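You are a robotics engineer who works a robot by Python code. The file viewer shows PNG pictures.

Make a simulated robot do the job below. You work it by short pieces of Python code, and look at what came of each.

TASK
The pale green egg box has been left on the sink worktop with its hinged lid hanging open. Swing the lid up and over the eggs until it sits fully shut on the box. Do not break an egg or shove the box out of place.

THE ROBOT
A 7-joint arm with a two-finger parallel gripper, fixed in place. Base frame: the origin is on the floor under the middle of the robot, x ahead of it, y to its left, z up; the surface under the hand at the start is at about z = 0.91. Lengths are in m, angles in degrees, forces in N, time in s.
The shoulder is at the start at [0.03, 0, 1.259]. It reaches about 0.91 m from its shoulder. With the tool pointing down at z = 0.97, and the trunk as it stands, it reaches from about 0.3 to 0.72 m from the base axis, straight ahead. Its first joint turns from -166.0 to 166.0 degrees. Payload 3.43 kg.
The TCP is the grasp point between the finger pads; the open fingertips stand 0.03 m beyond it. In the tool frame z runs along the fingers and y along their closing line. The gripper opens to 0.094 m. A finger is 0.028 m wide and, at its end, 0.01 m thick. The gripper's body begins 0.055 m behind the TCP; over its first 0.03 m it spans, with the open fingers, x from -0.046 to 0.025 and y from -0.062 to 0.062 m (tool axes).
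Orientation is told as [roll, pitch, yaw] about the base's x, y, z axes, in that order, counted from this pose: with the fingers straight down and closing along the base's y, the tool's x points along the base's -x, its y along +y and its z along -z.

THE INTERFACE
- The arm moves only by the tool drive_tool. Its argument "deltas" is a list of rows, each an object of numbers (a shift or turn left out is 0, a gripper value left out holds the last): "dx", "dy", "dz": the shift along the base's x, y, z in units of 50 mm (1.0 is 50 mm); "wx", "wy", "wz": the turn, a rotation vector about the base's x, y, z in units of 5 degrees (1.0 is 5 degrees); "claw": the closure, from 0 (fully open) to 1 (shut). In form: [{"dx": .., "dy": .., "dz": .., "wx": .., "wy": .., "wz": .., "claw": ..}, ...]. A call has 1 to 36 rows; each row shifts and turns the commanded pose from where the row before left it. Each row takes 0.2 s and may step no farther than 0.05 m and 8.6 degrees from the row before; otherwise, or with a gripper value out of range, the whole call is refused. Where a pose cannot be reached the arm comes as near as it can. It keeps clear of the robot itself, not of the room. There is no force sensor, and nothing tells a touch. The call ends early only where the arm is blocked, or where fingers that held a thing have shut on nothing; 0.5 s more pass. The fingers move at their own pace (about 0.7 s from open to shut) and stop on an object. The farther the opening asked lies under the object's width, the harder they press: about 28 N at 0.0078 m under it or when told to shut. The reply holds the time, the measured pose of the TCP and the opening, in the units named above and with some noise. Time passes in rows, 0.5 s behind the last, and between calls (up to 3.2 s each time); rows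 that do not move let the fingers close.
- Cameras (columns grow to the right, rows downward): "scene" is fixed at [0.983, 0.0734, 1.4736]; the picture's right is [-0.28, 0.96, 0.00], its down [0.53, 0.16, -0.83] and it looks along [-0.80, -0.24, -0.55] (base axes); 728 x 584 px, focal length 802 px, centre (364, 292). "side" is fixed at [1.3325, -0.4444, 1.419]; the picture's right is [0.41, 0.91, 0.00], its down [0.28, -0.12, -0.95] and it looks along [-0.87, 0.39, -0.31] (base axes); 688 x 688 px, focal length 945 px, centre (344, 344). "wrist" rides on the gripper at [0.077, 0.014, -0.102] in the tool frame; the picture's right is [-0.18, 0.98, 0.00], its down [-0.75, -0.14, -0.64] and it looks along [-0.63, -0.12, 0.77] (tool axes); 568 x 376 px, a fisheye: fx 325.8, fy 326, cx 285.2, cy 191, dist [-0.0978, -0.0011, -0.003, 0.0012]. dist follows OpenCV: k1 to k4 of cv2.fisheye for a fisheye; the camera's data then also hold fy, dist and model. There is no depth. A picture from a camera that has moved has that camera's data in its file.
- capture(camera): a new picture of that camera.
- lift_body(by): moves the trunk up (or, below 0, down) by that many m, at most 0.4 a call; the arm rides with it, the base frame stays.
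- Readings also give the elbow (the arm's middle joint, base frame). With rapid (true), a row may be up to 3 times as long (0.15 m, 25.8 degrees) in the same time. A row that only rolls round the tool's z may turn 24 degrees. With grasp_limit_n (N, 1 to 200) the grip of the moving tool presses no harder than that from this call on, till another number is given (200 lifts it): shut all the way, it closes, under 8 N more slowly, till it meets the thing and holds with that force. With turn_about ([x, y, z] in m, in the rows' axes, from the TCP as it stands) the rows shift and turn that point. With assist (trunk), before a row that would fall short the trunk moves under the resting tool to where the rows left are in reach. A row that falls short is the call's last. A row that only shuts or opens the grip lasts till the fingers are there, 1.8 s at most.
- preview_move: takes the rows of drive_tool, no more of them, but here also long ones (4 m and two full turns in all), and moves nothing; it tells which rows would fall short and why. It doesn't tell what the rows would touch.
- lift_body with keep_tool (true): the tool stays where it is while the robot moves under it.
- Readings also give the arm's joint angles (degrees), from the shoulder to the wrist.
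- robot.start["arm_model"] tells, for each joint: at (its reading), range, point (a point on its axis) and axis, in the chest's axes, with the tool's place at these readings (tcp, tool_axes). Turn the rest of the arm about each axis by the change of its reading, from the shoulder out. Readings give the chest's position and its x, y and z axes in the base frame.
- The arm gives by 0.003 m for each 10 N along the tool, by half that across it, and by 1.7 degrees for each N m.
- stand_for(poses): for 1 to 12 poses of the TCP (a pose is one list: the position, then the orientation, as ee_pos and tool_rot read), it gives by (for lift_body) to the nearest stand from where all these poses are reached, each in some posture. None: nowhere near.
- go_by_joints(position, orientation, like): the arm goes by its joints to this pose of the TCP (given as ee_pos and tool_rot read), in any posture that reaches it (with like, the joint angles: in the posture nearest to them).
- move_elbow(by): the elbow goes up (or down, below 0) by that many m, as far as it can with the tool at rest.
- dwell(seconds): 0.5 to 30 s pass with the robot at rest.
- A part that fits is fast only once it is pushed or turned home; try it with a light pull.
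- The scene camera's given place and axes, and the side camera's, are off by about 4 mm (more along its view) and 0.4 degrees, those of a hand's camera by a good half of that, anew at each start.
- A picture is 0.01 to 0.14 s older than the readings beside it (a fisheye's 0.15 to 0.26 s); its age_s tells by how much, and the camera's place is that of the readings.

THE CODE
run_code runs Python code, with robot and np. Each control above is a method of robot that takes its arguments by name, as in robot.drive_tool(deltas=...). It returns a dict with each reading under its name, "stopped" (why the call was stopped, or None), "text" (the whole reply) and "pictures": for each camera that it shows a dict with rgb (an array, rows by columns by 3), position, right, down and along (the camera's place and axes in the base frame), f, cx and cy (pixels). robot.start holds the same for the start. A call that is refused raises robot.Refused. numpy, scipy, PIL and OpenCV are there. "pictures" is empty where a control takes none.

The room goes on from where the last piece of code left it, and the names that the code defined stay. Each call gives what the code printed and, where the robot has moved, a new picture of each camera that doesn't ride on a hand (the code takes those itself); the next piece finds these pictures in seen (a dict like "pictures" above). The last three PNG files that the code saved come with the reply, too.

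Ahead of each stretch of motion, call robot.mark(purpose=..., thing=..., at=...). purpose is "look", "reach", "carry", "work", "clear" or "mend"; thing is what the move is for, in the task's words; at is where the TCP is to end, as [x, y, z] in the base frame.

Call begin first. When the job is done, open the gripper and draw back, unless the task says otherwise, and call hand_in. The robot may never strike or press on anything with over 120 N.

Request:
begin()

```text
The code runs in /workdir/runs/start0.
t: 0.0
ee_pos: [0.431, -0.1284, 1.1872]
tool_rot: [0.0, 0.0, 0.0]
opening: 0.094
joint angles: [19.6, 18.2, 2.0, 114.7, -0.8, 47.2, -17.1]
elbow: [0.1701, -0.0473, 1.5938]
trunk travel left (down, up): [-0.268, 0.322]
chest position: [-0.0001, -0.0002, 1.2604]
chest axes: [[1.0, 0.0, -0.0002], [0.0, 1.0, 0.0001], [0.0002, -0.0001, 1.0]]
at 0 s; pictures: scene, side
```

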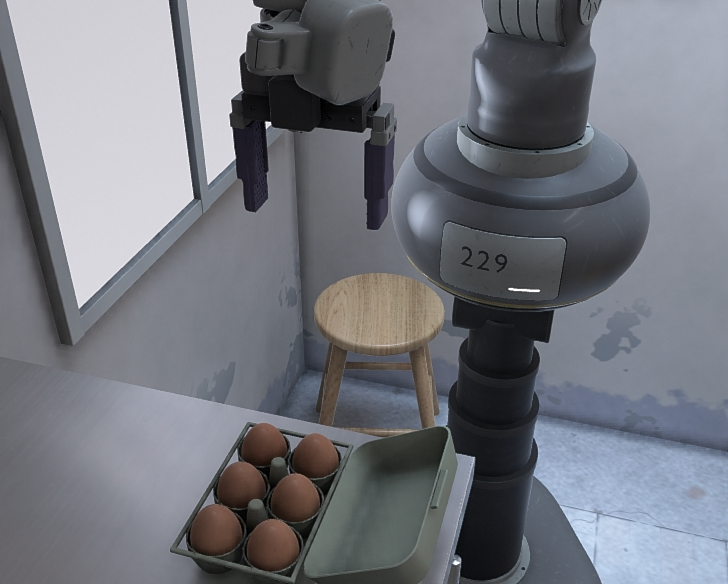

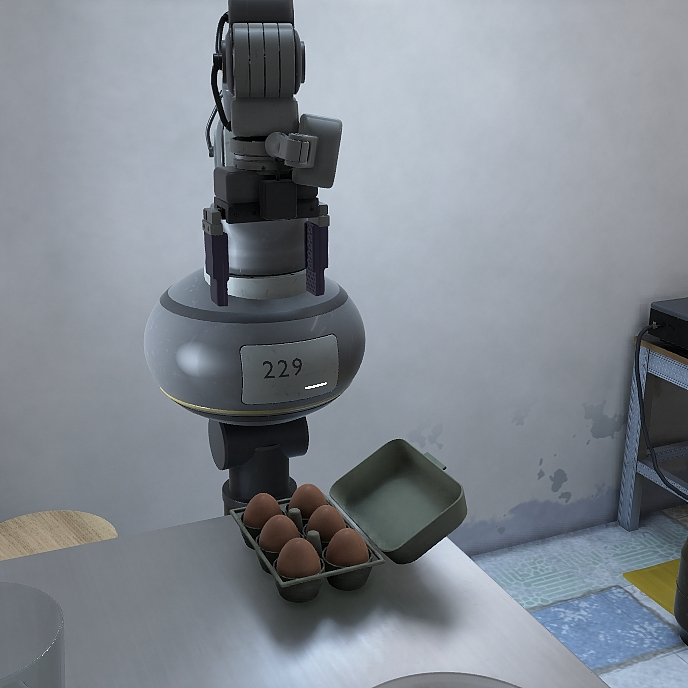

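```python
from PIL import Image
import cv2
S=robot.start
print(S.keys())
print(S['arm_model'])
for k,v in S['pictures'].items():
    print(k,{a:(b if a!='rgb' else b.shape) for a,b in v.items()})
def crop(p,box,s,name):
    im=Image.fromarray(np.asarray(p['rgb']).astype(np.uint8)).crop(box)
    im=im.resize((im.width*s,im.height*s),Image.BICUBIC); im.save(name)
crop(S['pictures']['scene'],(150,400,490,584),4,'a.png')
crop(S['pictures']['side'],(215,420,485,620),5,'b.png')
w=robot.capture(camera='wrist')
print(w['text'])
W0=w['pictures']['wrist']
print({a:(b if a!='rgb' else b.shape) for a,b in W0.items()})
crop(W0,(0,0,568,376),2,'c.png')
```

```text
dict_keys(['stopped', 'text', 't', 'ee_pos', 'tool_rot', 'opening', 'joint angles', 'elbow', 'trunk travel left (down, up)', 'chest position', 'chest axes', 'pictures', 'arm_model'])
{'at': [19.55, 18.17, 2.01, 114.66, -0.82, 47.18, -17.08], 'range': [[-164.0, 164.0], [-84.0, 118.0], [-147.0, 147.0], [2.0, 147.0], [-164.0, 164.0], [-115.0, 115.0], [-172.0, 172.0]], 'point': [[0.0298, 0.0001, -0.1654], [0.0298, 0.0001, 0.0002], [0.0618, -0.0113, 0.104], [0.1707, -0.0486, 0.3344], [0.2703, -0.0797, 0.2889], [0.4305, -0.1289, 0.1336], [0.4306, -0.1289, 0.0636]], 'axis': [[0.0002, -0.0001, -1.0], [0.3347, 0.9423, 0.0], [0.2937, -0.1043, 0.9502], [0.303, 0.9529, 0.011], [0.7014, -0.2152, -0.6795], [0.2937, 0.9559, 0.0004], [0.0003, 0.0003, -1.0]], 'slides': [False, False, False, False, False, False, False], 'tcp': [0.4306, -0.1289, -0.0714], 'tool_axes': [[-1.0, 0.0, -0.0003], [0.0, 1.0, 0.0003], [0.0003, 0.0003, -1.0]]}
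scene {'position': array([0.983 , 0.0734, 1.4736]), 'right': array([-0.2845,  0.9587,  0.    ]), 'down': array([ 0.5301,  0.1573, -0.8332]), 'along': array([-0.7988, -0.2371, -0.553 ]), 'f': 802.3, 'cx': 364.0, 'cy': 292.0, 'age_s': 0.034, 'rgb': (584, 728, 3)}
wrist {'position': array([ 0.354 , -0.1147,  1.2885]), 'right': array([0.186 , 0.9825, 0.0014]), 'down': array([ 0.7526, -0.1435,  0.6426]), 'along': array([ 0.6316, -0.1185, -0.7662]), 'f': 325.8, 'cx': 285.2, 'cy': 191.0, 'fy': 326.0, 'dist': array([-0.0978, -0.0011, -0.003 ,  0.0012]), 'model': 'fisheye', 'age_s': 0.252, 'rgb': (376, 568, 3)}
side {'position': array([ 1.3325, -0.4444,  1.419 ]), 'right': array([0.4063, 0.9137, 0.    ]), 'down': array([ 0.2812, -0.125 , -0.9515]), 'along': array([-0.8694,  0.3866, -0.3077]), 'f': 945.1, 'cx': 344.0, 'cy': 344.0, 'age_s': 0.028, 'rgb': (688, 688, 3)}
taken
{'position': array([ 0.354 , -0.1147,  1.2885]), 'right': array([0.186 , 0.9825, 0.0014]), 'down': array([ 0.7526, -0.1435,  0.6426]), 'along': array([ 0.6316, -0.1185, -0.7662]), 'f': 325.8, 'cx': 285.2, 'cy': 191.0, 'fy': 326.0, 'dist': array([-0.0978, -0.0011, -0.003 ,  0.0012]), 'model': 'fisheye', 'age_s': 0.252, 'rgb': (376, 568, 3)}
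at 0 s; pictures: a.png, b.png, c.png
```

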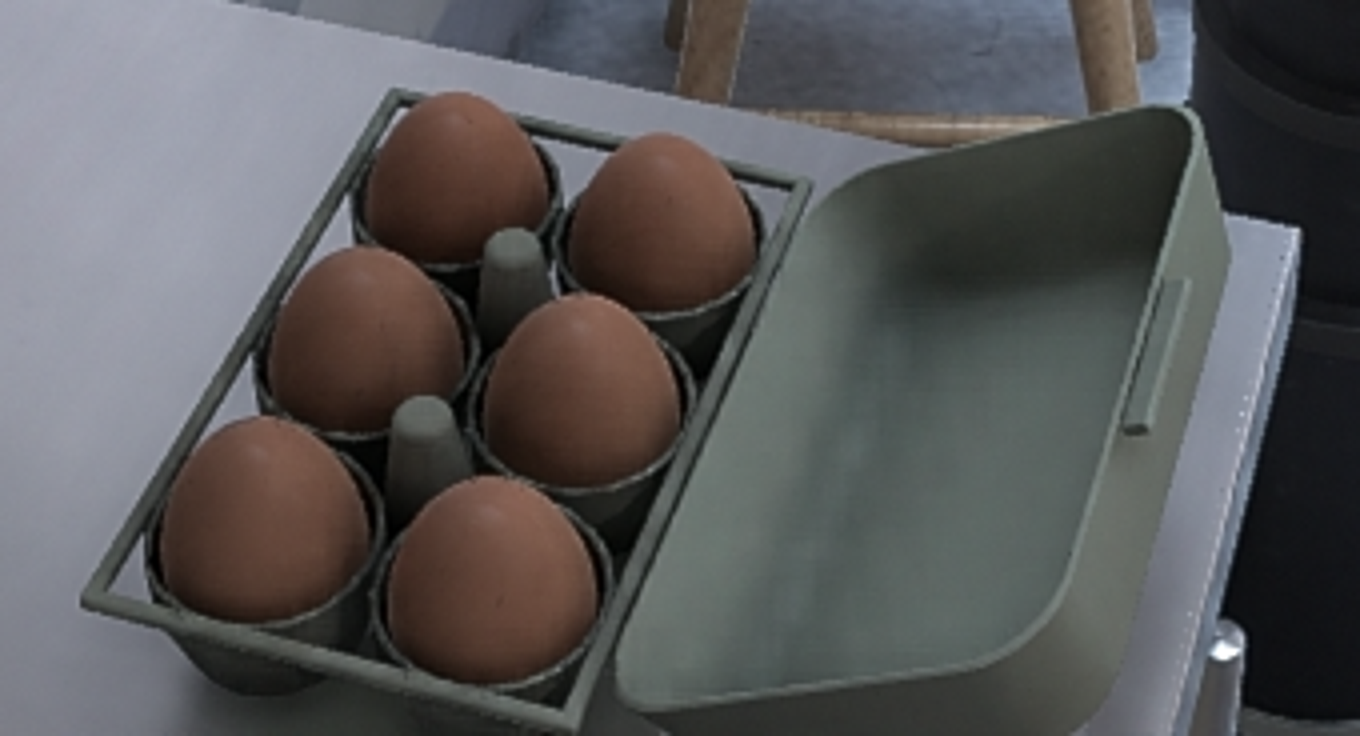

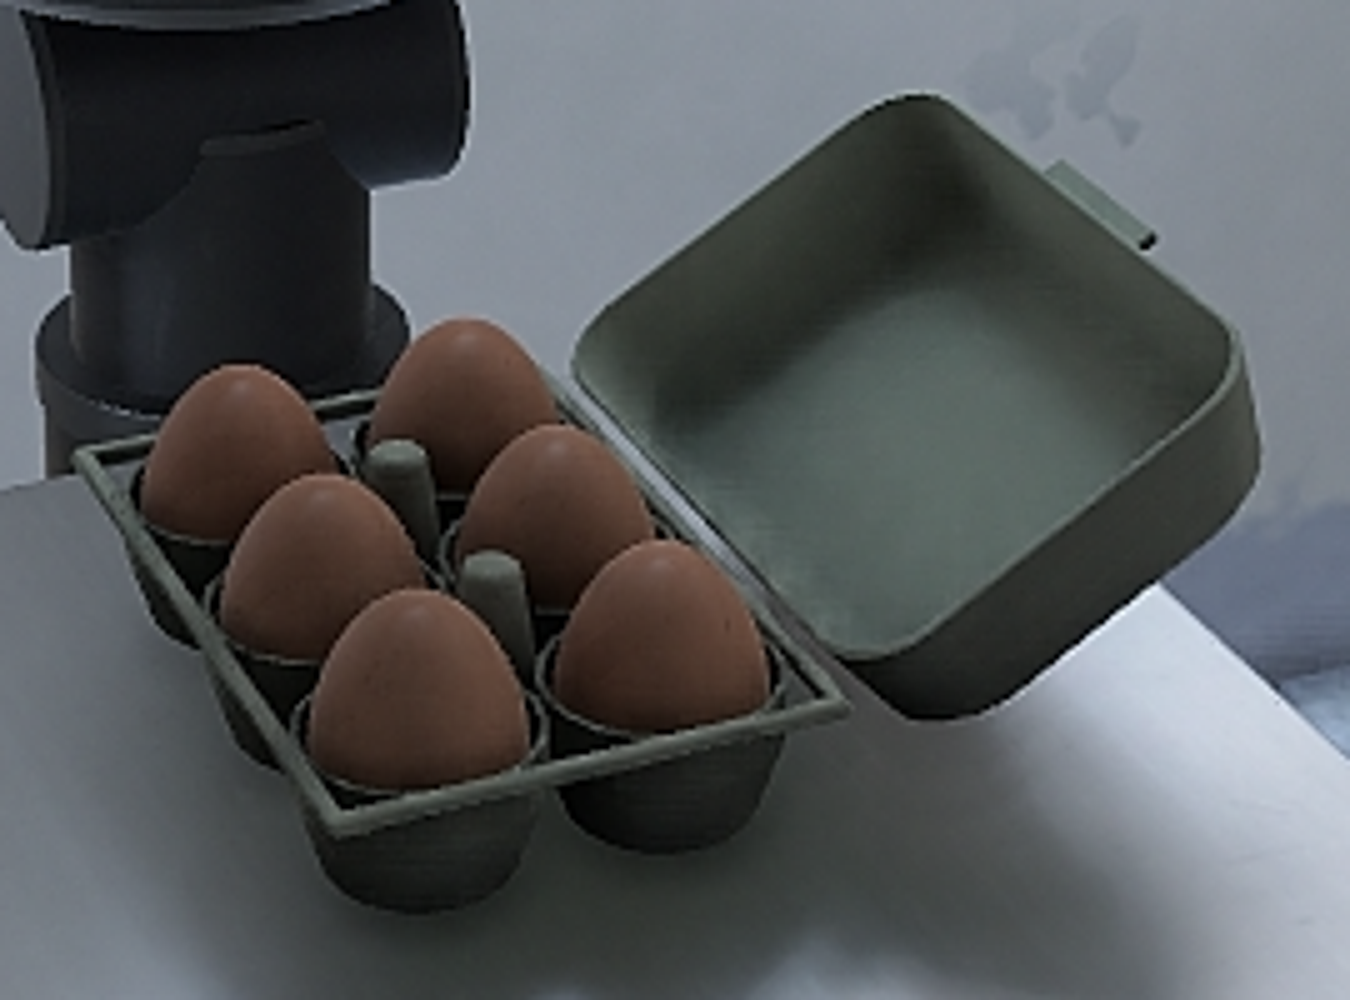

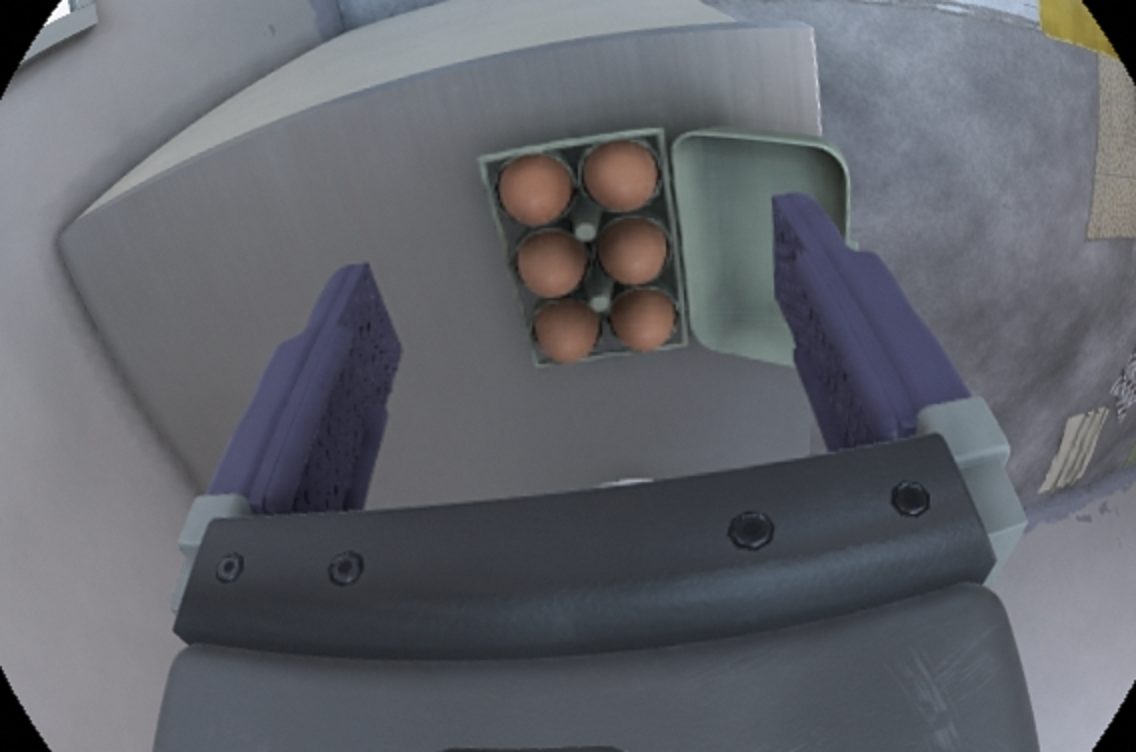

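```python
def ray(p,uv):
    u,v=uv
    if p.get('model')=='fisheye':
        K=np.array([[p['f'],0,p['cx']],[0,p['fy'],p['cy']],[0,0,1]])
        x,y=cv2.fisheye.undistortPoints(np.array([[[u,v]]],float),K,np.array(p['dist'],float))[0,0]
    else:
        x=(u-p['cx'])/p['f'];y=(v-p['cy'])/p['f']
    d=x*p['right']+y*p['down']+p['along']
    return np.array(p['position']),d/np.linalg.norm(d)
def proj(p,X):
    X=np.atleast_2d(X)-p['position']
    c=np.stack([X@p['right'],X@p['down'],X@p['along']],1)
    if p.get('model')=='fisheye':
        r=np.hypot(c[:,0],c[:,1]);th=np.arctan2(r,c[:,2]);k=p['dist']
        td=th*(1+k[0]*th**2+k[1]*th**4+k[2]*th**6+k[3]*th**8)
        return np.stack([p['cx']+p['f']*td*c[:,0]/r,p['cy']+p['fy']*td*c[:,1]/r],1)
    return np.stack([p['cx']+p['f']*c[:,0]/c[:,2],p['cy']+p['f']*c[:,1]/c[:,2]],1)
def tri(obs):
    A=np.zeros((3,3));b=np.zeros(3)
    for p,uv in obs:
        o,d=ray(p,uv);M=np.eye(3)-np.outer(d,d);A+=M;b+=M@o
    X=np.linalg.solve(A,b)
    return X,[np.round(proj(p,X)[0]-uv,1) for p,uv in obs]
def onz(p,uv,z):
    o,d=ray(p,uv);return o+d*(z-o[2])/d[2]
sc=S['pictures']['scene'];sd=S['pictures']['side']
A=lambda u,v:(sc,np.array([150+u/4,400+v/4]))
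B=lambda u,v:(sd,np.array([215+u/5,420+v/5]))
C=lambda u,v:(W0,np.array([u/2,v/2]))
pts={'near-front':[A(395,93),B(80,457),C(481,159)],
'near-hinge':[A(808,184),C(662,130)],
'far-front':[A(88,600),B(337,828),C(537,365)],
'far-hinge':[A(573,722),B(843,708),C(686,345)],
'tab near':[A(1180,281),B(1060,163)],
'tab far':[A(1137,430),B(1152,238)],
'post near':[A(513,243),B(398,450),C(585,232)],
'post far':[A(424,411),B(492,562),C(599,303)],
'table corner':[A(1298,230),C(812,27)],
}
for k,o in pts.items():
    X,e=tri(o);print(k,X.round(4),e)
crop(W0,(220,50,450,200),6,'c.png')
```

```text
near-front [ 0.4686 -0.1904  0.9451] [array([3.7, 0.9]), array([ 0.1, -0. ]), array([-2.9,  1.5])]
near-hinge [ 0.4693 -0.0875  0.9458] [array([3.2, 0. ]), array([-2.4,  1.1])]
far-front [ 0.6214 -0.1907  0.9437] [array([4.9, 1.4]), array([-0.9,  0.1]), array([-2. ,  1.6])]
far-hinge [ 0.6216 -0.0881  0.9444] [array([3.5, 1.5]), array([-1.1, -0.5]), array([-1.4,  0.8])]
tab near [0.532  0.0068 1.0033] [array([0.3, 1.2]), array([-0.6, -0.7])]
tab far [0.5712 0.0067 1.0029] [array([0.3, 1.1]), array([-0.6, -0.6])]
post near [ 0.5196 -0.1392  0.9602] [array([3.7, 0.6]), array([-1. ,  0.2]), array([-1.8,  1.5])]
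post far [ 0.5692 -0.1392  0.9597] [array([4.2, 0.8]), array([-1.4,  0.2]), array([-1.5,  1.5])]
table corner [0.4181 0.0193 0.913 ] [array([ 2.3, -0.6]), array([-1.6,  0.5])]
at 0 s; pictures: c.png
```

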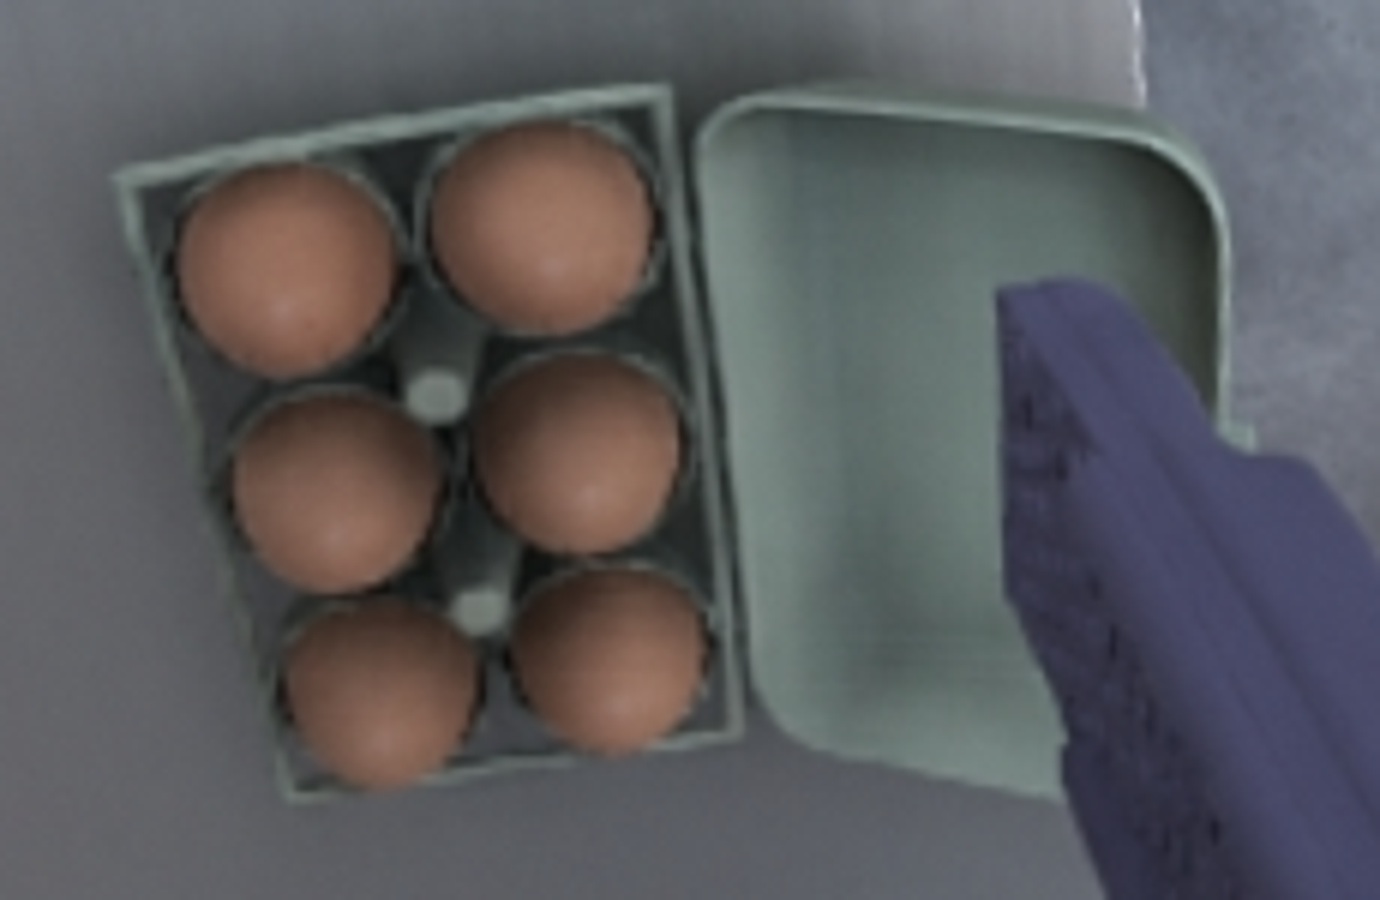

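```python
def avg(cam,n=6):
    ps=[robot.capture(camera=cam)['pictures'][cam] for i in range(n)]
    p=dict(ps[-1]);p['rgb']=np.mean([q['rgb'].astype(float) for q in ps],0);return p
def cropg(p,box,s,name,g=0.7):
    a=(np.clip(np.asarray(p['rgb'],float)/255,0,1)**g*255).astype(np.uint8)
    im=Image.fromarray(a).crop(box)
    im=im.resize((im.width*s,im.height*s),Image.BICUBIC); im.save(name); return im
sc=avg('scene');sd=avg('side')
cropg(sc,(210,0,420,240),5,'a.png')
cropg(sd,(180,90,370,320),5,'b.png')
```

```text
at 0 s; pictures: a.png, b.png
```

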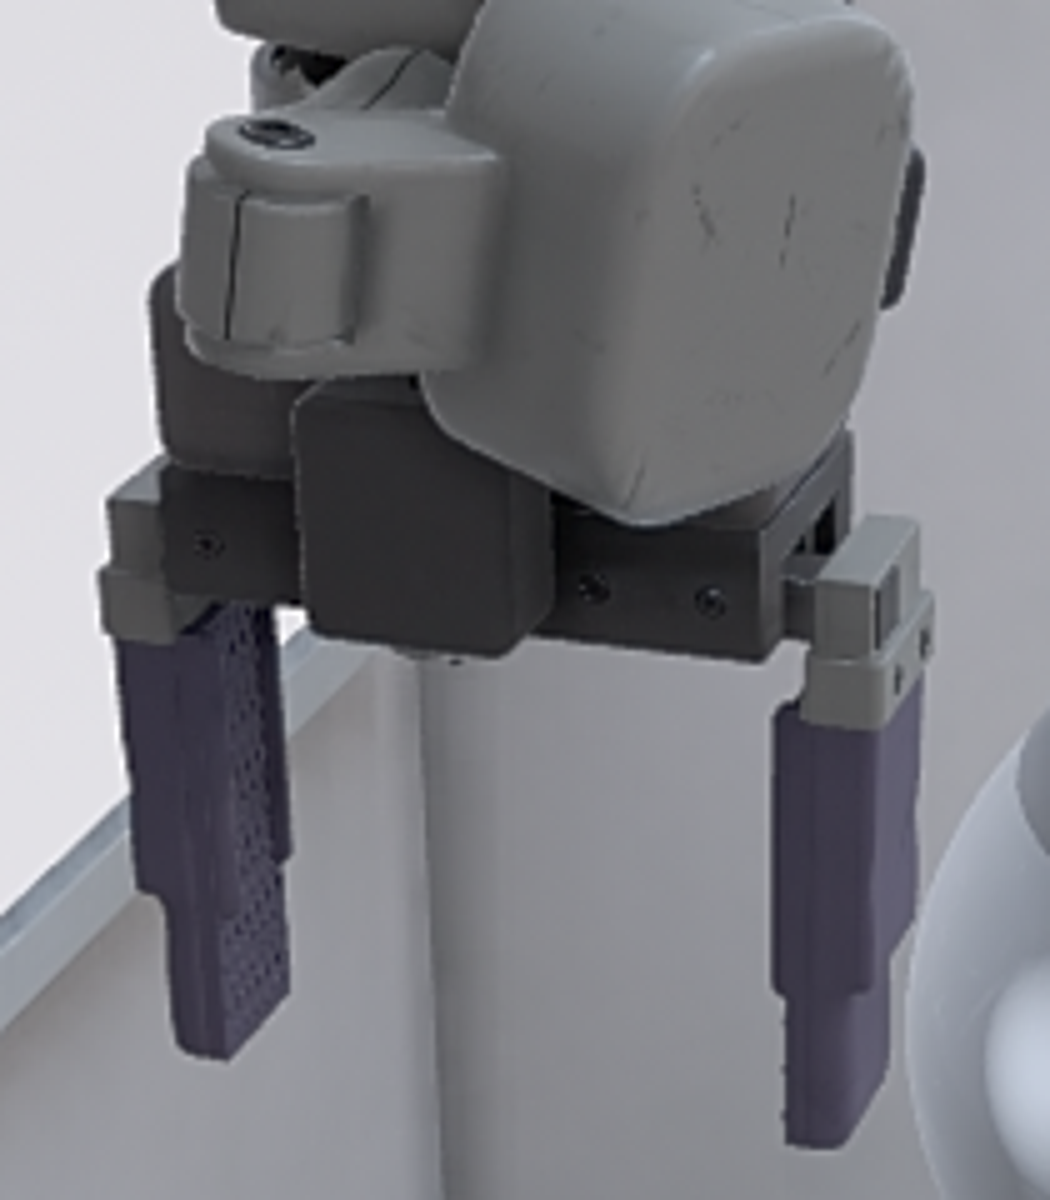

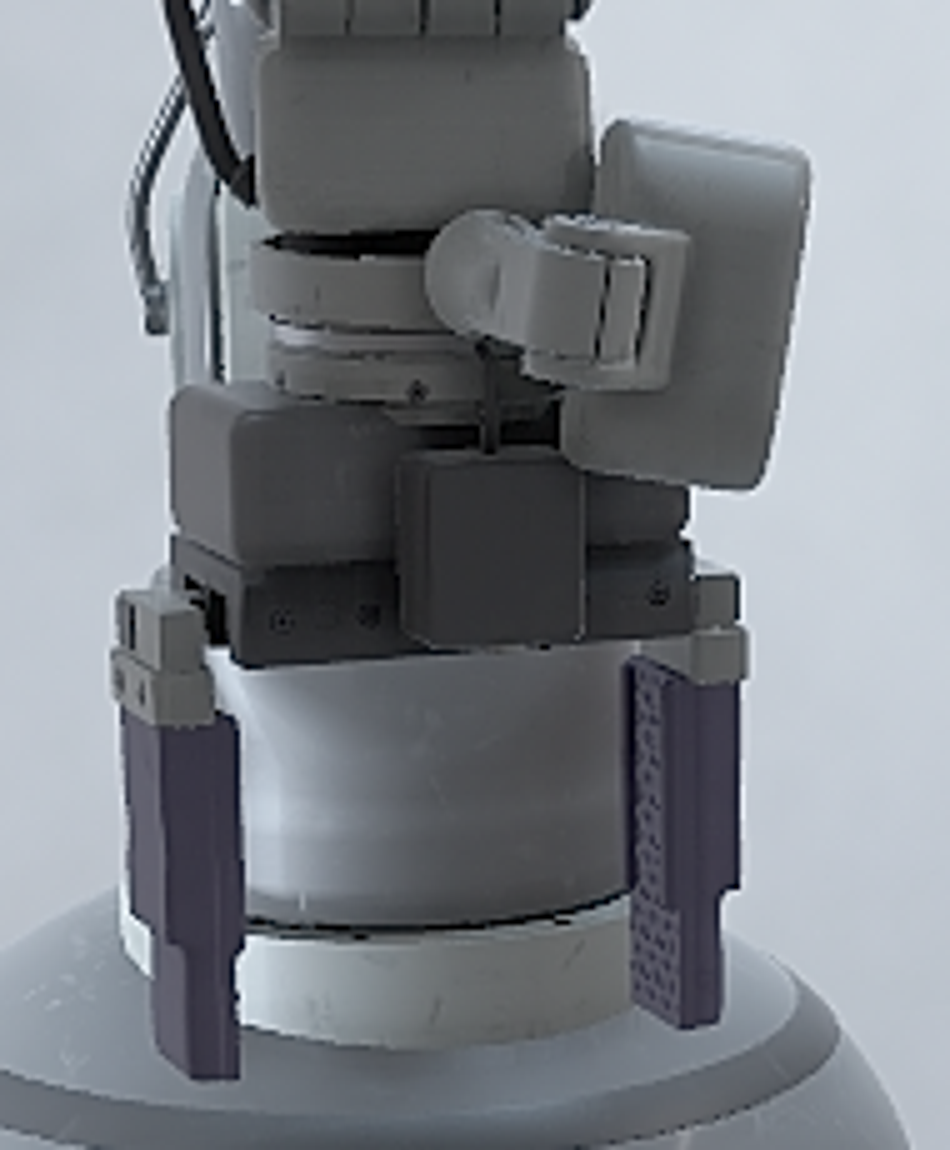

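```python
from scipy.optimize import least_squares
from scipy.spatial.transform import Rotation as Rot
W0=avg('wrist')
cams0={'sc':sc,'sd':sd,'w':W0}
a=lambda u,v:('sc',np.array([150+u/4,400+v/4]))
b=lambda u,v:('sd',np.array([215+u/5,420+v/5]))
c=lambda u,v:('w',np.array([220+u/6,50+v/6]))
a2=lambda u,v:('sc',np.array([210+u/5,v/5]))
b2=lambda u,v:('sd',np.array([180+u/5,90+v/5]))
c2=lambda u,v:('w',np.array([u/2,v/2]))
free={'near-front':[a(396,95),b(84,458),c(123,182)],
'near-hinge':[a(804,186),c(662,94)],
'far-front':[a(92,599),b(338,824),c(291,795)],
'far-hinge':[a(570,720),b(838,707),c(736,732)],
'tab near':[a(1180,281),b(1060,163)],
'tab far':[a(1137,430),b(1152,238)],
'post near':[a(513,243),b(398,450),c(436,396)],
'post far':[a(424,411),b(492,562),c(478,611)],
'table corner':[a(1298,230),c2(812,27)],
}
T=np.array([0.4308,-0.1287,1.1872])
known=[(-1,1,[a2(229,1059),b2(239,1078),c2(402,350)]),(1,1,[a2(787,1143),b2(680,1029),c(1003,585)]),(-1,-1,[a2(290,993),c2(368,263)]),(1,-1,[b2(633,1003),c(997,287)])]
def adj(p,x):
    q=dict(p);R=Rot.from_rotvec(x[3:]).as_matrix()
    q['position']=p['position']+x[:3]
    for k in('right','down','along'):q[k]=R@p[k]
    return q
names=list(free)
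X0=np.array([tri([(cams0[k],uv) for k,uv in free[n]])[0] for n in names])
def res(x):
    cs={k:adj(cams0[k],x[6*i:6*i+6]) for i,k in enumerate(cams0)}
    r=[]
    for i,k in enumerate(cams0):
        s=0.6 if k=='w' else 1
        r+=list(x[6*i:6*i+3]/(0.003*s))+list(x[6*i+3:6*i+6]/(np.radians(0.3)*s))
    hw=x[18];r.append((hw-0.014)/0.002)
    P=x[19:].reshape(-1,3)
    for n,X in zip(names,P):
        for k,uv in free[n]: r+=list((proj(cs[k],X)[0]-uv)/0.6)
    for sy,sx,o in known:
        X=T+[sx*hw,sy*0.047,-0.03]
        for k,uv in o: r+=list((proj(cs[k],X)[0]-uv)/(1.0 if k!='w' else 2))
    return np.array(r)
sol=least_squares(res,np.r_[np.zeros(18),0.014,X0.ravel()],x_scale=0.001)
x=sol.x;print(x[:18].reshape(3,6).round(4),x[18]);print(res(x).round(1))
for n,X in zip(names,x[19:].reshape(-1,3)):print(n,X.round(4))
OFF={'scene':x[0:6],'side':x[6:12]}
cs={k:adj(cams0[k],x[6*i:6*i+6]) for i,k in enumerate(cams0)}
cropg(sc,(290,410,490,584),6,'a.png')
cropg(sd,(315,425,485,585),7,'b.png',0.6)
```

```text
[[-0.0002  0.001  -0.0022  0.0047 -0.0025 -0.0019]
 [-0.0016  0.0005 -0.0018  0.0002 -0.0033 -0.0002]
 [ 0.0012 -0.0008 -0.0012 -0.0013 -0.0005  0.0002]] 0.013098628956243571
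[-0.1  0.3 -0.7  0.9 -0.5 -0.4 -0.5  0.2 -0.6  0.  -0.6 -0.   0.7 -0.4
 -0.7 -0.4 -0.2  0.1 -0.5 -0.4  0.1  0.6 -0.1 -0.4 -0.3  0.2  0.  -0.2
  0.1  0.4 -0.1 -0.1  0.3 -0.2  0.5 -0.3  0.5  0.  -0.7 -0.1 -0.5  0.
  0.1 -0.1 -0.1 -0.  -0.1  0.1  0.1  0.1 -0.2 -0.1  0.3  0.1  0.2  0.3
  0.  -0.6  0.1  0.4  0.3 -0.1  0.   0.1 -0.1  0.8  0.4  1.4  0.3  0.6
 -0.2 -1.6 -0.3 -0.7  0.3 -0.4 -0.5  0.6 -0.3  0.6  0.2 -0.5 -0.4 -0.7
  0.4]
near-front [ 0.4706 -0.189   0.9412]
near-hinge [ 0.4717 -0.0865  0.9413]
far-front [ 0.6226 -0.1893  0.9409]
far-hinge [ 0.6223 -0.0875  0.9409]
tab near [0.5288 0.01   0.9966]
tab far [0.5684 0.0098 0.9963]
post near [ 0.521  -0.1381  0.9564]
post far [ 0.571  -0.138   0.9565]
table corner [0.4194 0.0218 0.9078]
at 0 s; pictures: a.png, b.png
```

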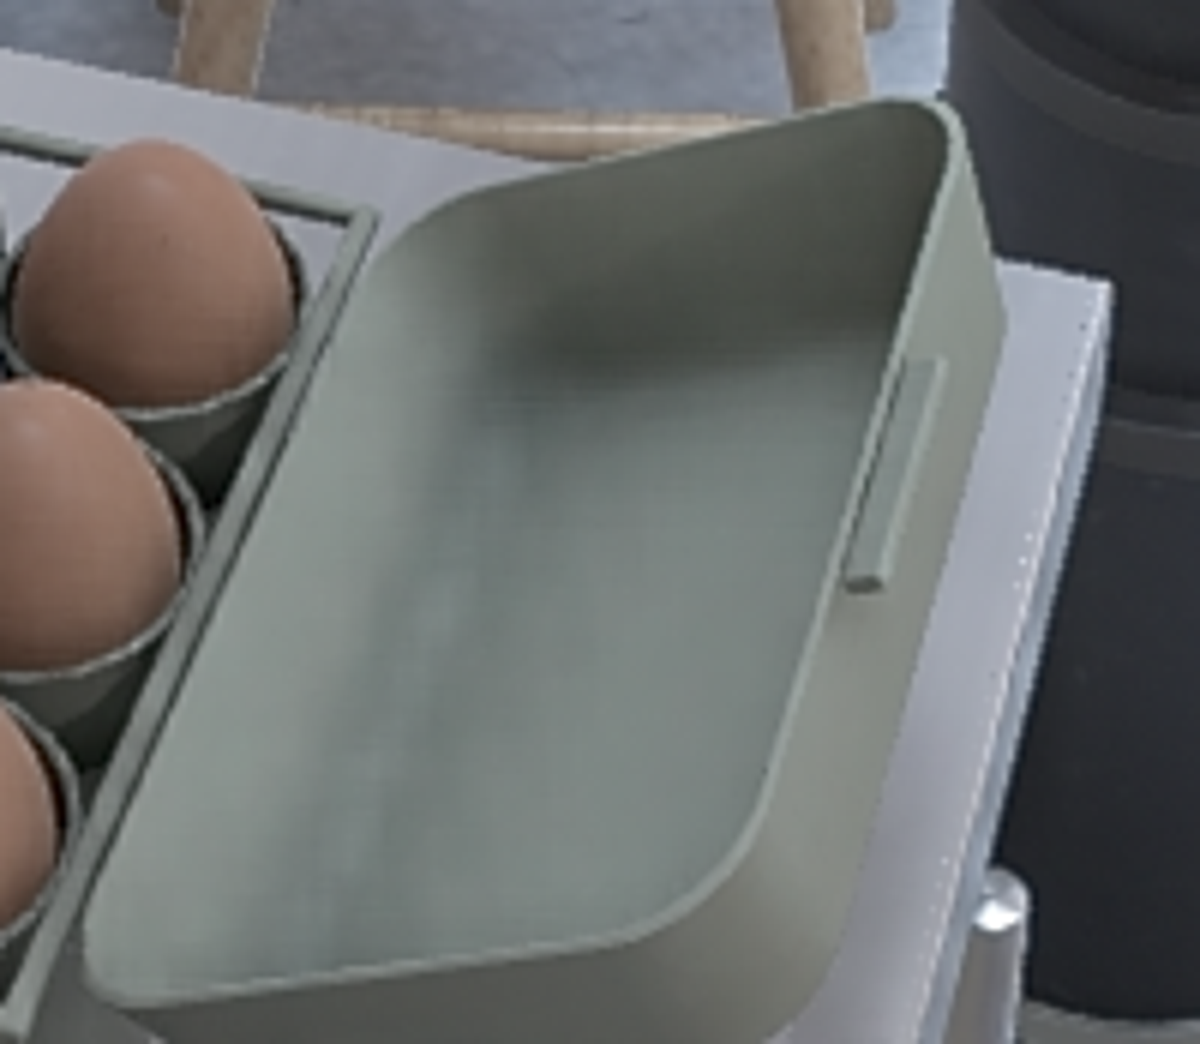

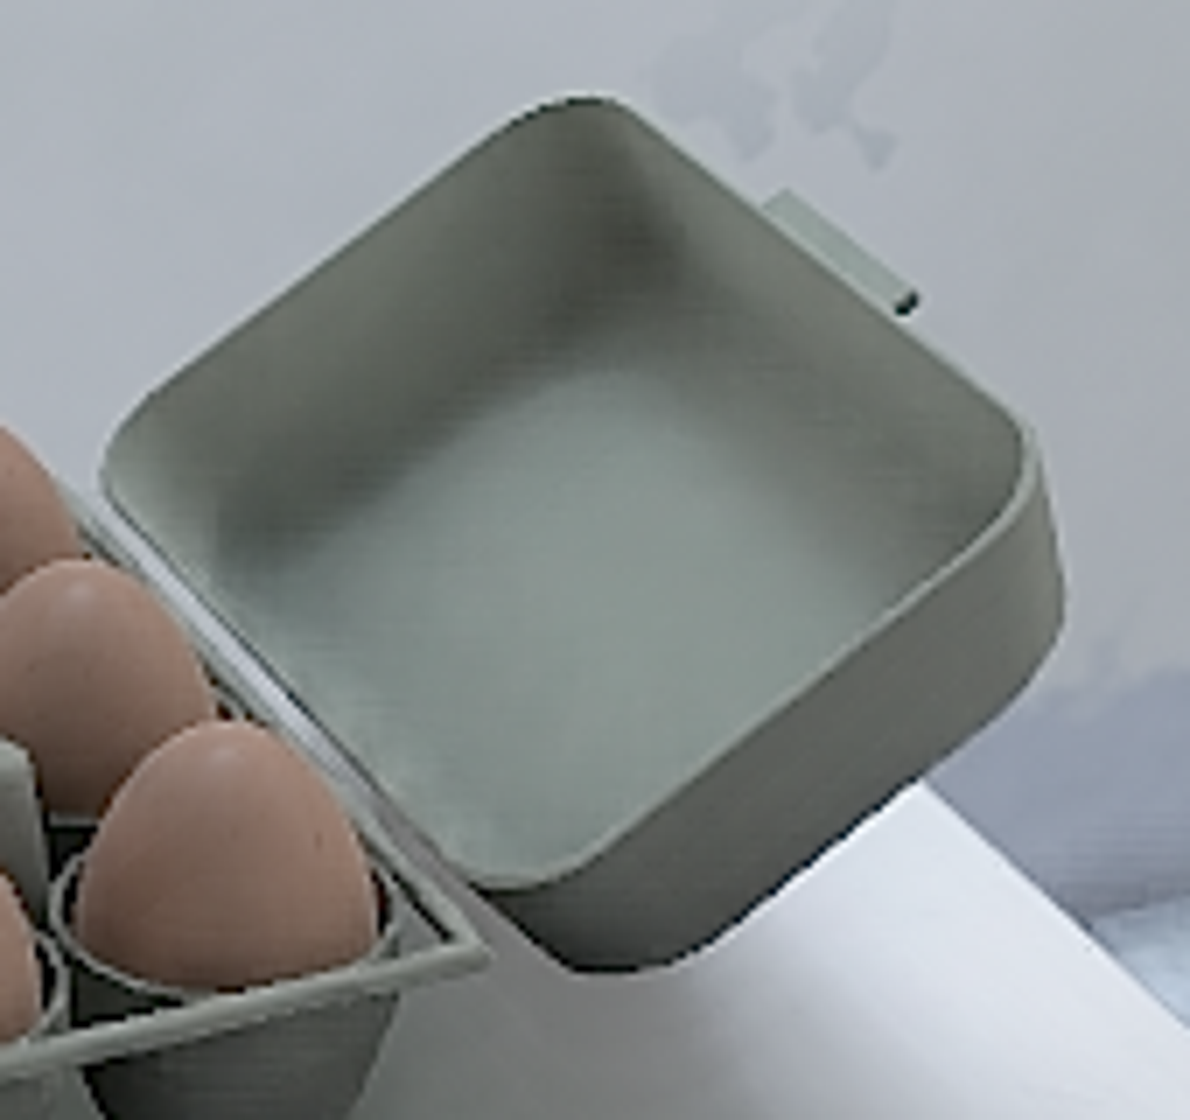

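```python
from PIL import ImageDraw
XC=0.5467
def rrect(hx,u0,u1,r,n=10):
    P=[]
    for (cx,cu,a0) in[(hx-r,u1-r,0),(-hx+r,u1-r,90),(-hx+r,u0+r,180),(hx-r,u0+r,270)]:
        for t in np.radians(np.linspace(a0,a0+90,n)):P.append((cx+r*np.cos(t),cu+r*np.sin(t)))
    P.append(P[0]);return np.array(P)
def lidpt(xx,u,w,th,H):
    t=np.radians(th);xx,u,w=np.broadcast_arrays(xx,u,w)
    return np.stack([XC+xx,H[0]-u*np.cos(t)+w*np.sin(t),H[1]+u*np.sin(t)+w*np.cos(t)],-1)
def pdist(poly,q):
    a_=poly[:-1];d=poly[1:]-a_;t=np.clip(((q-a_)*d).sum(1)/((d*d).sum(1)+1e-12),0,1)
    return np.linalg.norm(a_+t[:,None]*d-q,axis=1).min()
a3=lambda u,v:('sc',np.array([290+u/6,410+v/6]))
b3=lambda u,v:('sd',np.array([315+u/7,425+v/7]))
rim=[a3(*p) for p in[(480,186),(700,135),(890,98),(962,135),(905,315),(820,620),(770,810),(720,890),(630,942),(400,976),(150,1008),(84,950),(200,650),(375,265),(420,215)]]+[b3(*p) for p in[(100,478),(150,398),(330,260),(500,130),(590,95),(700,160),(950,355),(1036,445),(990,540),(780,715),(590,862),(500,893),(300,700),(200,595)]]+[c(*p) for p in[(697,150),(760,92),(950,105),(1140,130),(1228,240),(1228,380),(725,450),(750,680),(800,745),(950,782)]]
top=[a3(*p) for p in[(1004,330),(940,560),(880,790),(835,960),(790,1030)]]+[b3(*p) for p in[(1064,610),(1020,695),(900,795),(730,930),(620,975)]]
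def model(p,th=None):
    hy,hz,th0,L,hx,r,D,ins=p
    th=th0 if th is None else th
    R1=rrect(hx,0.001,L,r);R2=rrect(hx-ins,0.001+ins,L-ins,r)
    return lidpt(R1[:,0],R1[:,1],0,th,(hy,hz)),lidpt(R2[:,0],R2[:,1],D,th,(hy,hz))
def r2(p):
    M1,M2=model(p)
    return [pdist(proj(cs[k],M1),uv) for k,uv in rim]+[pdist(proj(cs[k],M2),uv) for k,uv in top]
s2=least_squares(r2,[-0.084,0.9415,148,0.103,0.077,0.018,0.035,0.004],x_scale=[.001,.001,1,.001,.001,.001,.001,.001])
LP=s2.x;print(LP.round(4),np.round(s2.fun,1))
def overlay(p,box,s,name,polys,g=0.7):
    im=cropg(p,box,s,name,g);d=ImageDraw.Draw(im)
    for M,col in polys:
        q=(proj(p,M)-box[:2])*s;d.line([tuple(z) for z in q],fill=col,width=1)
    im.save(name)
M1,M2=model(LP);N1,N2=model(LP,0)
overlay(cs['sc'],(150,380,490,584),4,'a.png',[(M1,'red'),(M2,'yellow'),(N1,'cyan'),(N2,'cyan')])
overlay(cs['sd'],(215,420,485,620),5,'b.png',[(M1,'red'),(M2,'yellow'),(N1,'cyan'),(N2,'cyan')])
```

```text
[-8.360000e-02  9.433000e-01  1.498596e+02  1.032000e-01  7.670000e-02
  1.710000e-02  3.050000e-02  7.000000e-03] [0.  0.1 0.8 0.  1.1 0.4 0.5 0.1 0.3 0.  0.2 0.4 0.6 0.7 0.  0.6 0.1 0.3
 0.4 0.4 0.1 0.6 0.3 0.5 0.3 0.1 0.6 0.4 0.2 0.5 0.1 0.7 0.3 0.3 1.3 0.3
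 0.6 0.5 0.7 0.3 0.7 0.4 0.1 0.6 0.2 0.  0.3 0.1 0.4]
at 0 s; pictures: a.png, b.png
```

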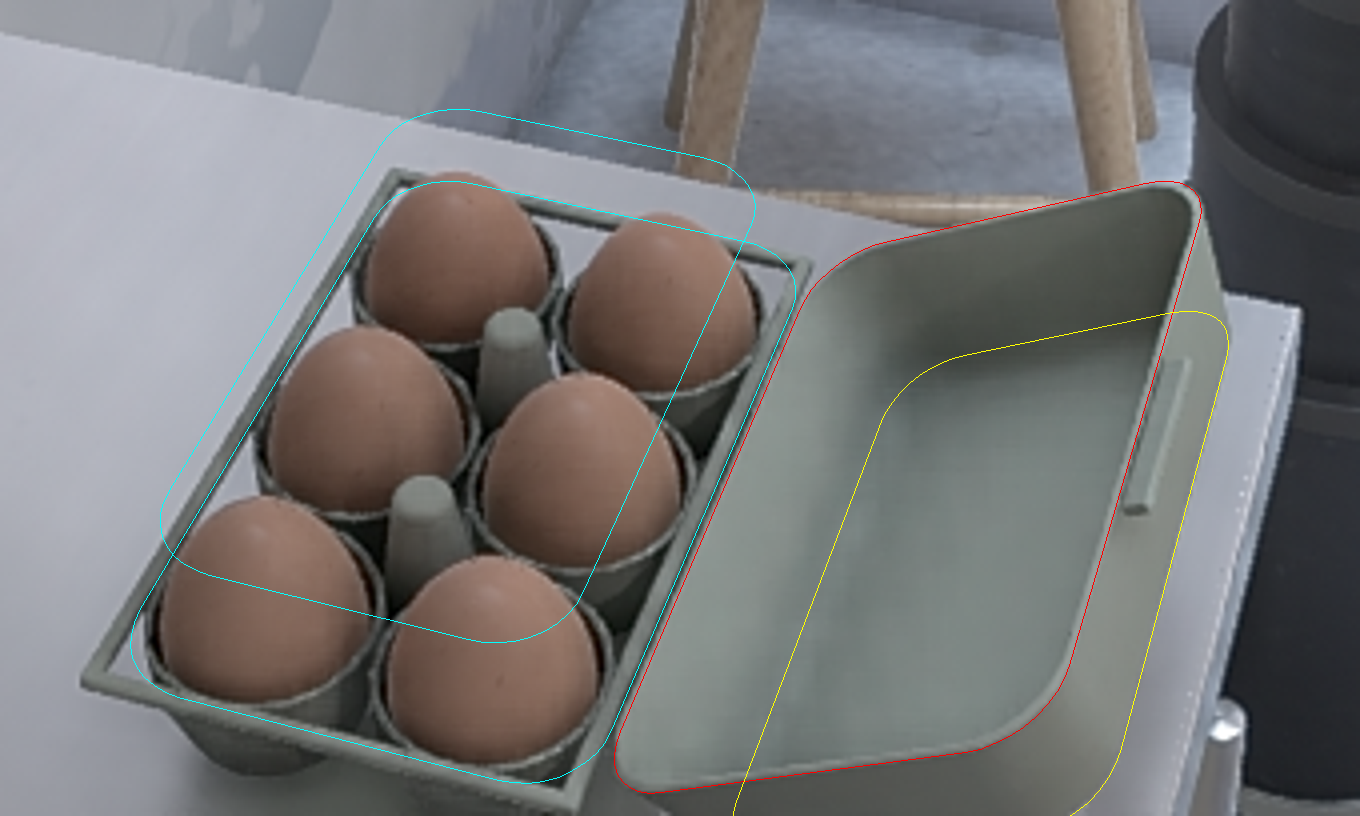

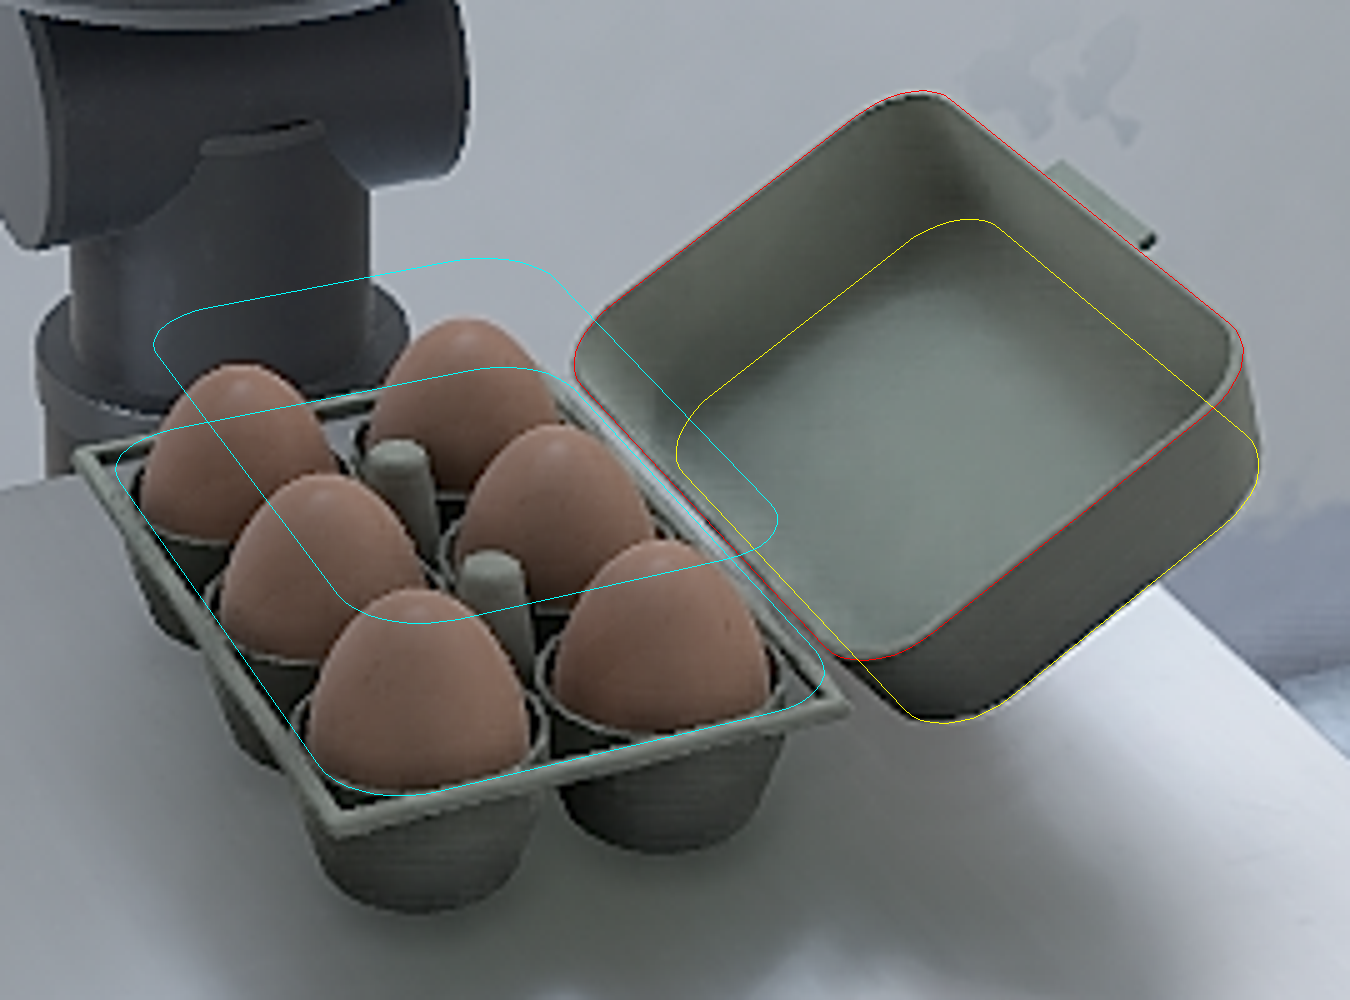

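```python
H=np.array([-0.0845,0.9428])
def l2(u,w,th):
    t=np.radians(th);return H+np.array([-u*np.cos(t)+w*np.sin(t),u*np.sin(t)+w*np.cos(t)])
def axes(phi):
    f=np.radians(phi);return np.array([np.cos(f),-np.sin(f)]),np.array([-np.sin(f),-np.cos(f)])  # tool y, z in (y,z)
def phi_of(th):
    s=np.clip((th-10)/(145-10),0,1);return 52*(s*s*(3-2*s))
U0,WD=0.080,0.035
def pose(th,u=U0,w=WD):
    phi=phi_of(th);ty,tz=axes(phi)
    t=l2(u,w,th)+0.01*ty-0.03*tz
    return np.array([XC,t[0],t[1],phi])
hand=np.array([(-.01,.03),(.01,.03),(.01,.007),(.014,.007),(.014,-.04),(.017,-.04),(.017,-.055),(.062,-.055),(.062,-.2),(-.062,-.2),(-.062,-.055),(-.017,-.055),(-.017,-.04),(-.014,-.04),(-.014,.007),(-.01,.007),(-.01,.03)])
def hand2(p):
    ty,tz=axes(p[3]);return p[1:3]+hand[:,:1]*ty+hand[:,1:]*tz
def lid2(th):
    return np.array([l2(u,w,th) for u,w in[(0,0),(.104,0),(.111,.001),(.111,.004),(.103,.004),(.097,.031),(.093,.035),(.012,.035),(.008,.031),(0,0)]])
def clear(p,th):
    h=hand2(p);l=lid2(th);return min(min(pdist(h,q) for q in l),min(pdist(l,q) for q in h))
p0=np.r_[S['ee_pos'],0.0];p1=pose(159)
ty,tz=axes(p1[3])
c1=p0[:3]+[0.05,0.10,-0.02];c2_=p1[:3]+np.r_[0,-tz*0.10]
N=16;path=[]
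for i in range(1,N+1):
    t=i/N;s=t*t*(3-2*t);s=1-(1-s)**1.15
    P=(1-s)**3*p0[:3]+3*(1-s)**2*s*c1+3*(1-s)*s*s*c2_+s**3*p1[:3]
    q=min(s/0.85,1);path.append(np.r_[P,p1[3]*(0.5*q+0.5*q*q*(3-2*q))])
def rows(p,path,claw=1.0):
    R=[]
    for q in path:
        d=q-p;R.append(dict(dx=float(d[0]/.05),dy=float(d[1]/.05),dz=float(d[2]/.05),wx=float(-d[3]/5),claw=claw));p=q
    return R
pp=p0
for q in path:print(q.round(3),'step',np.linalg.norm(q[:3]-pp[:3]).round(3),round(q[3]-pp[3],1),'clear',round(clear(q,150),4),'low',hand2(q)[:,1].min().round(3));pp=q
sweep=[pose(t) for t in np.linspace(159,0,18)[1:]]
print(robot.preview_move(deltas=rows(p0,path+sweep))['text'])
im=Image.new('RGB',(1200,1000),'white');d=ImageDraw.Draw(im)
tp=lambda P:[(600+(y+0.0)*2200,950-(z-0.9)*2200) for y,z in P]
d.line(tp([(-.27,.908),(.022,.908),(.022,.88)]),fill='black')
for q in path[5::2]:d.line(tp(hand2(q)),fill=(200,200,200))
for th,col in[(150,'red'),(120,'green'),(80,'blue'),(40,'orange'),(0,'purple')]:
    d.line(tp(lid2(th)),fill=col);d.line(tp(hand2(pose(159 if th==150 else th))),fill=col)
im.save('a.png')
```

```text
[ 0.433 -0.125  1.186  0.413] step 0.004 0.4 clear 0.2 low 1.156
[ 0.438 -0.113  1.183  1.758] step 0.013 1.3 clear 0.1919 low 1.153
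[ 0.447 -0.096  1.177  4.323] step 0.021 2.6 clear 0.1777 low 1.146
[ 0.459 -0.073  1.165  8.356] step 0.028 4.0 clear 0.157 low 1.134
[ 0.472 -0.046  1.148 13.884] step 0.034 5.5 clear 0.131 low 1.116
[ 4.8600e-01 -1.9000e-02  1.1250e+00  2.0625e+01] step 0.039 6.7 clear 0.1011 low 1.093
[5.0100e-01 8.0000e-03 1.0980e+00 2.8019e+01] step 0.04 7.4 clear 0.0701 low 1.067
[5.1400e-01 3.0000e-02 1.0690e+00 3.5348e+01] step 0.039 7.3 clear 0.0423 low 1.039
[ 0.525  0.045  1.041 41.897] step 0.035 6.5 clear 0.0243 low 1.012
[ 0.534  0.054  1.014 47.118] step 0.029 5.2 clear 0.0131 low 0.987
[ 0.54   0.055  0.992 50.752] step 0.023 3.6 clear 0.0154 low 0.965
[ 0.544  0.052  0.975 52.   ] step 0.018 1.2 clear 0.0069 low 0.948
[5.46e-01 4.50e-02 9.62e-01 5.20e+01] step 0.014 0.0 clear 0.0067 low 0.936
[5.47e-01 3.80e-02 9.55e-01 5.20e+01] step 0.01 0.0 clear 0.0088 low 0.928
[5.47e-01 3.40e-02 9.50e-01 5.20e+01] step 0.006 0.0 clear 0.0064 low 0.924
[5.47e-01 3.30e-02 9.49e-01 5.20e+01] step 0.002 0.0 clear 0.0056 low 0.923
every row is in reach
at 0 s; pictures: scene, side, a.png
```

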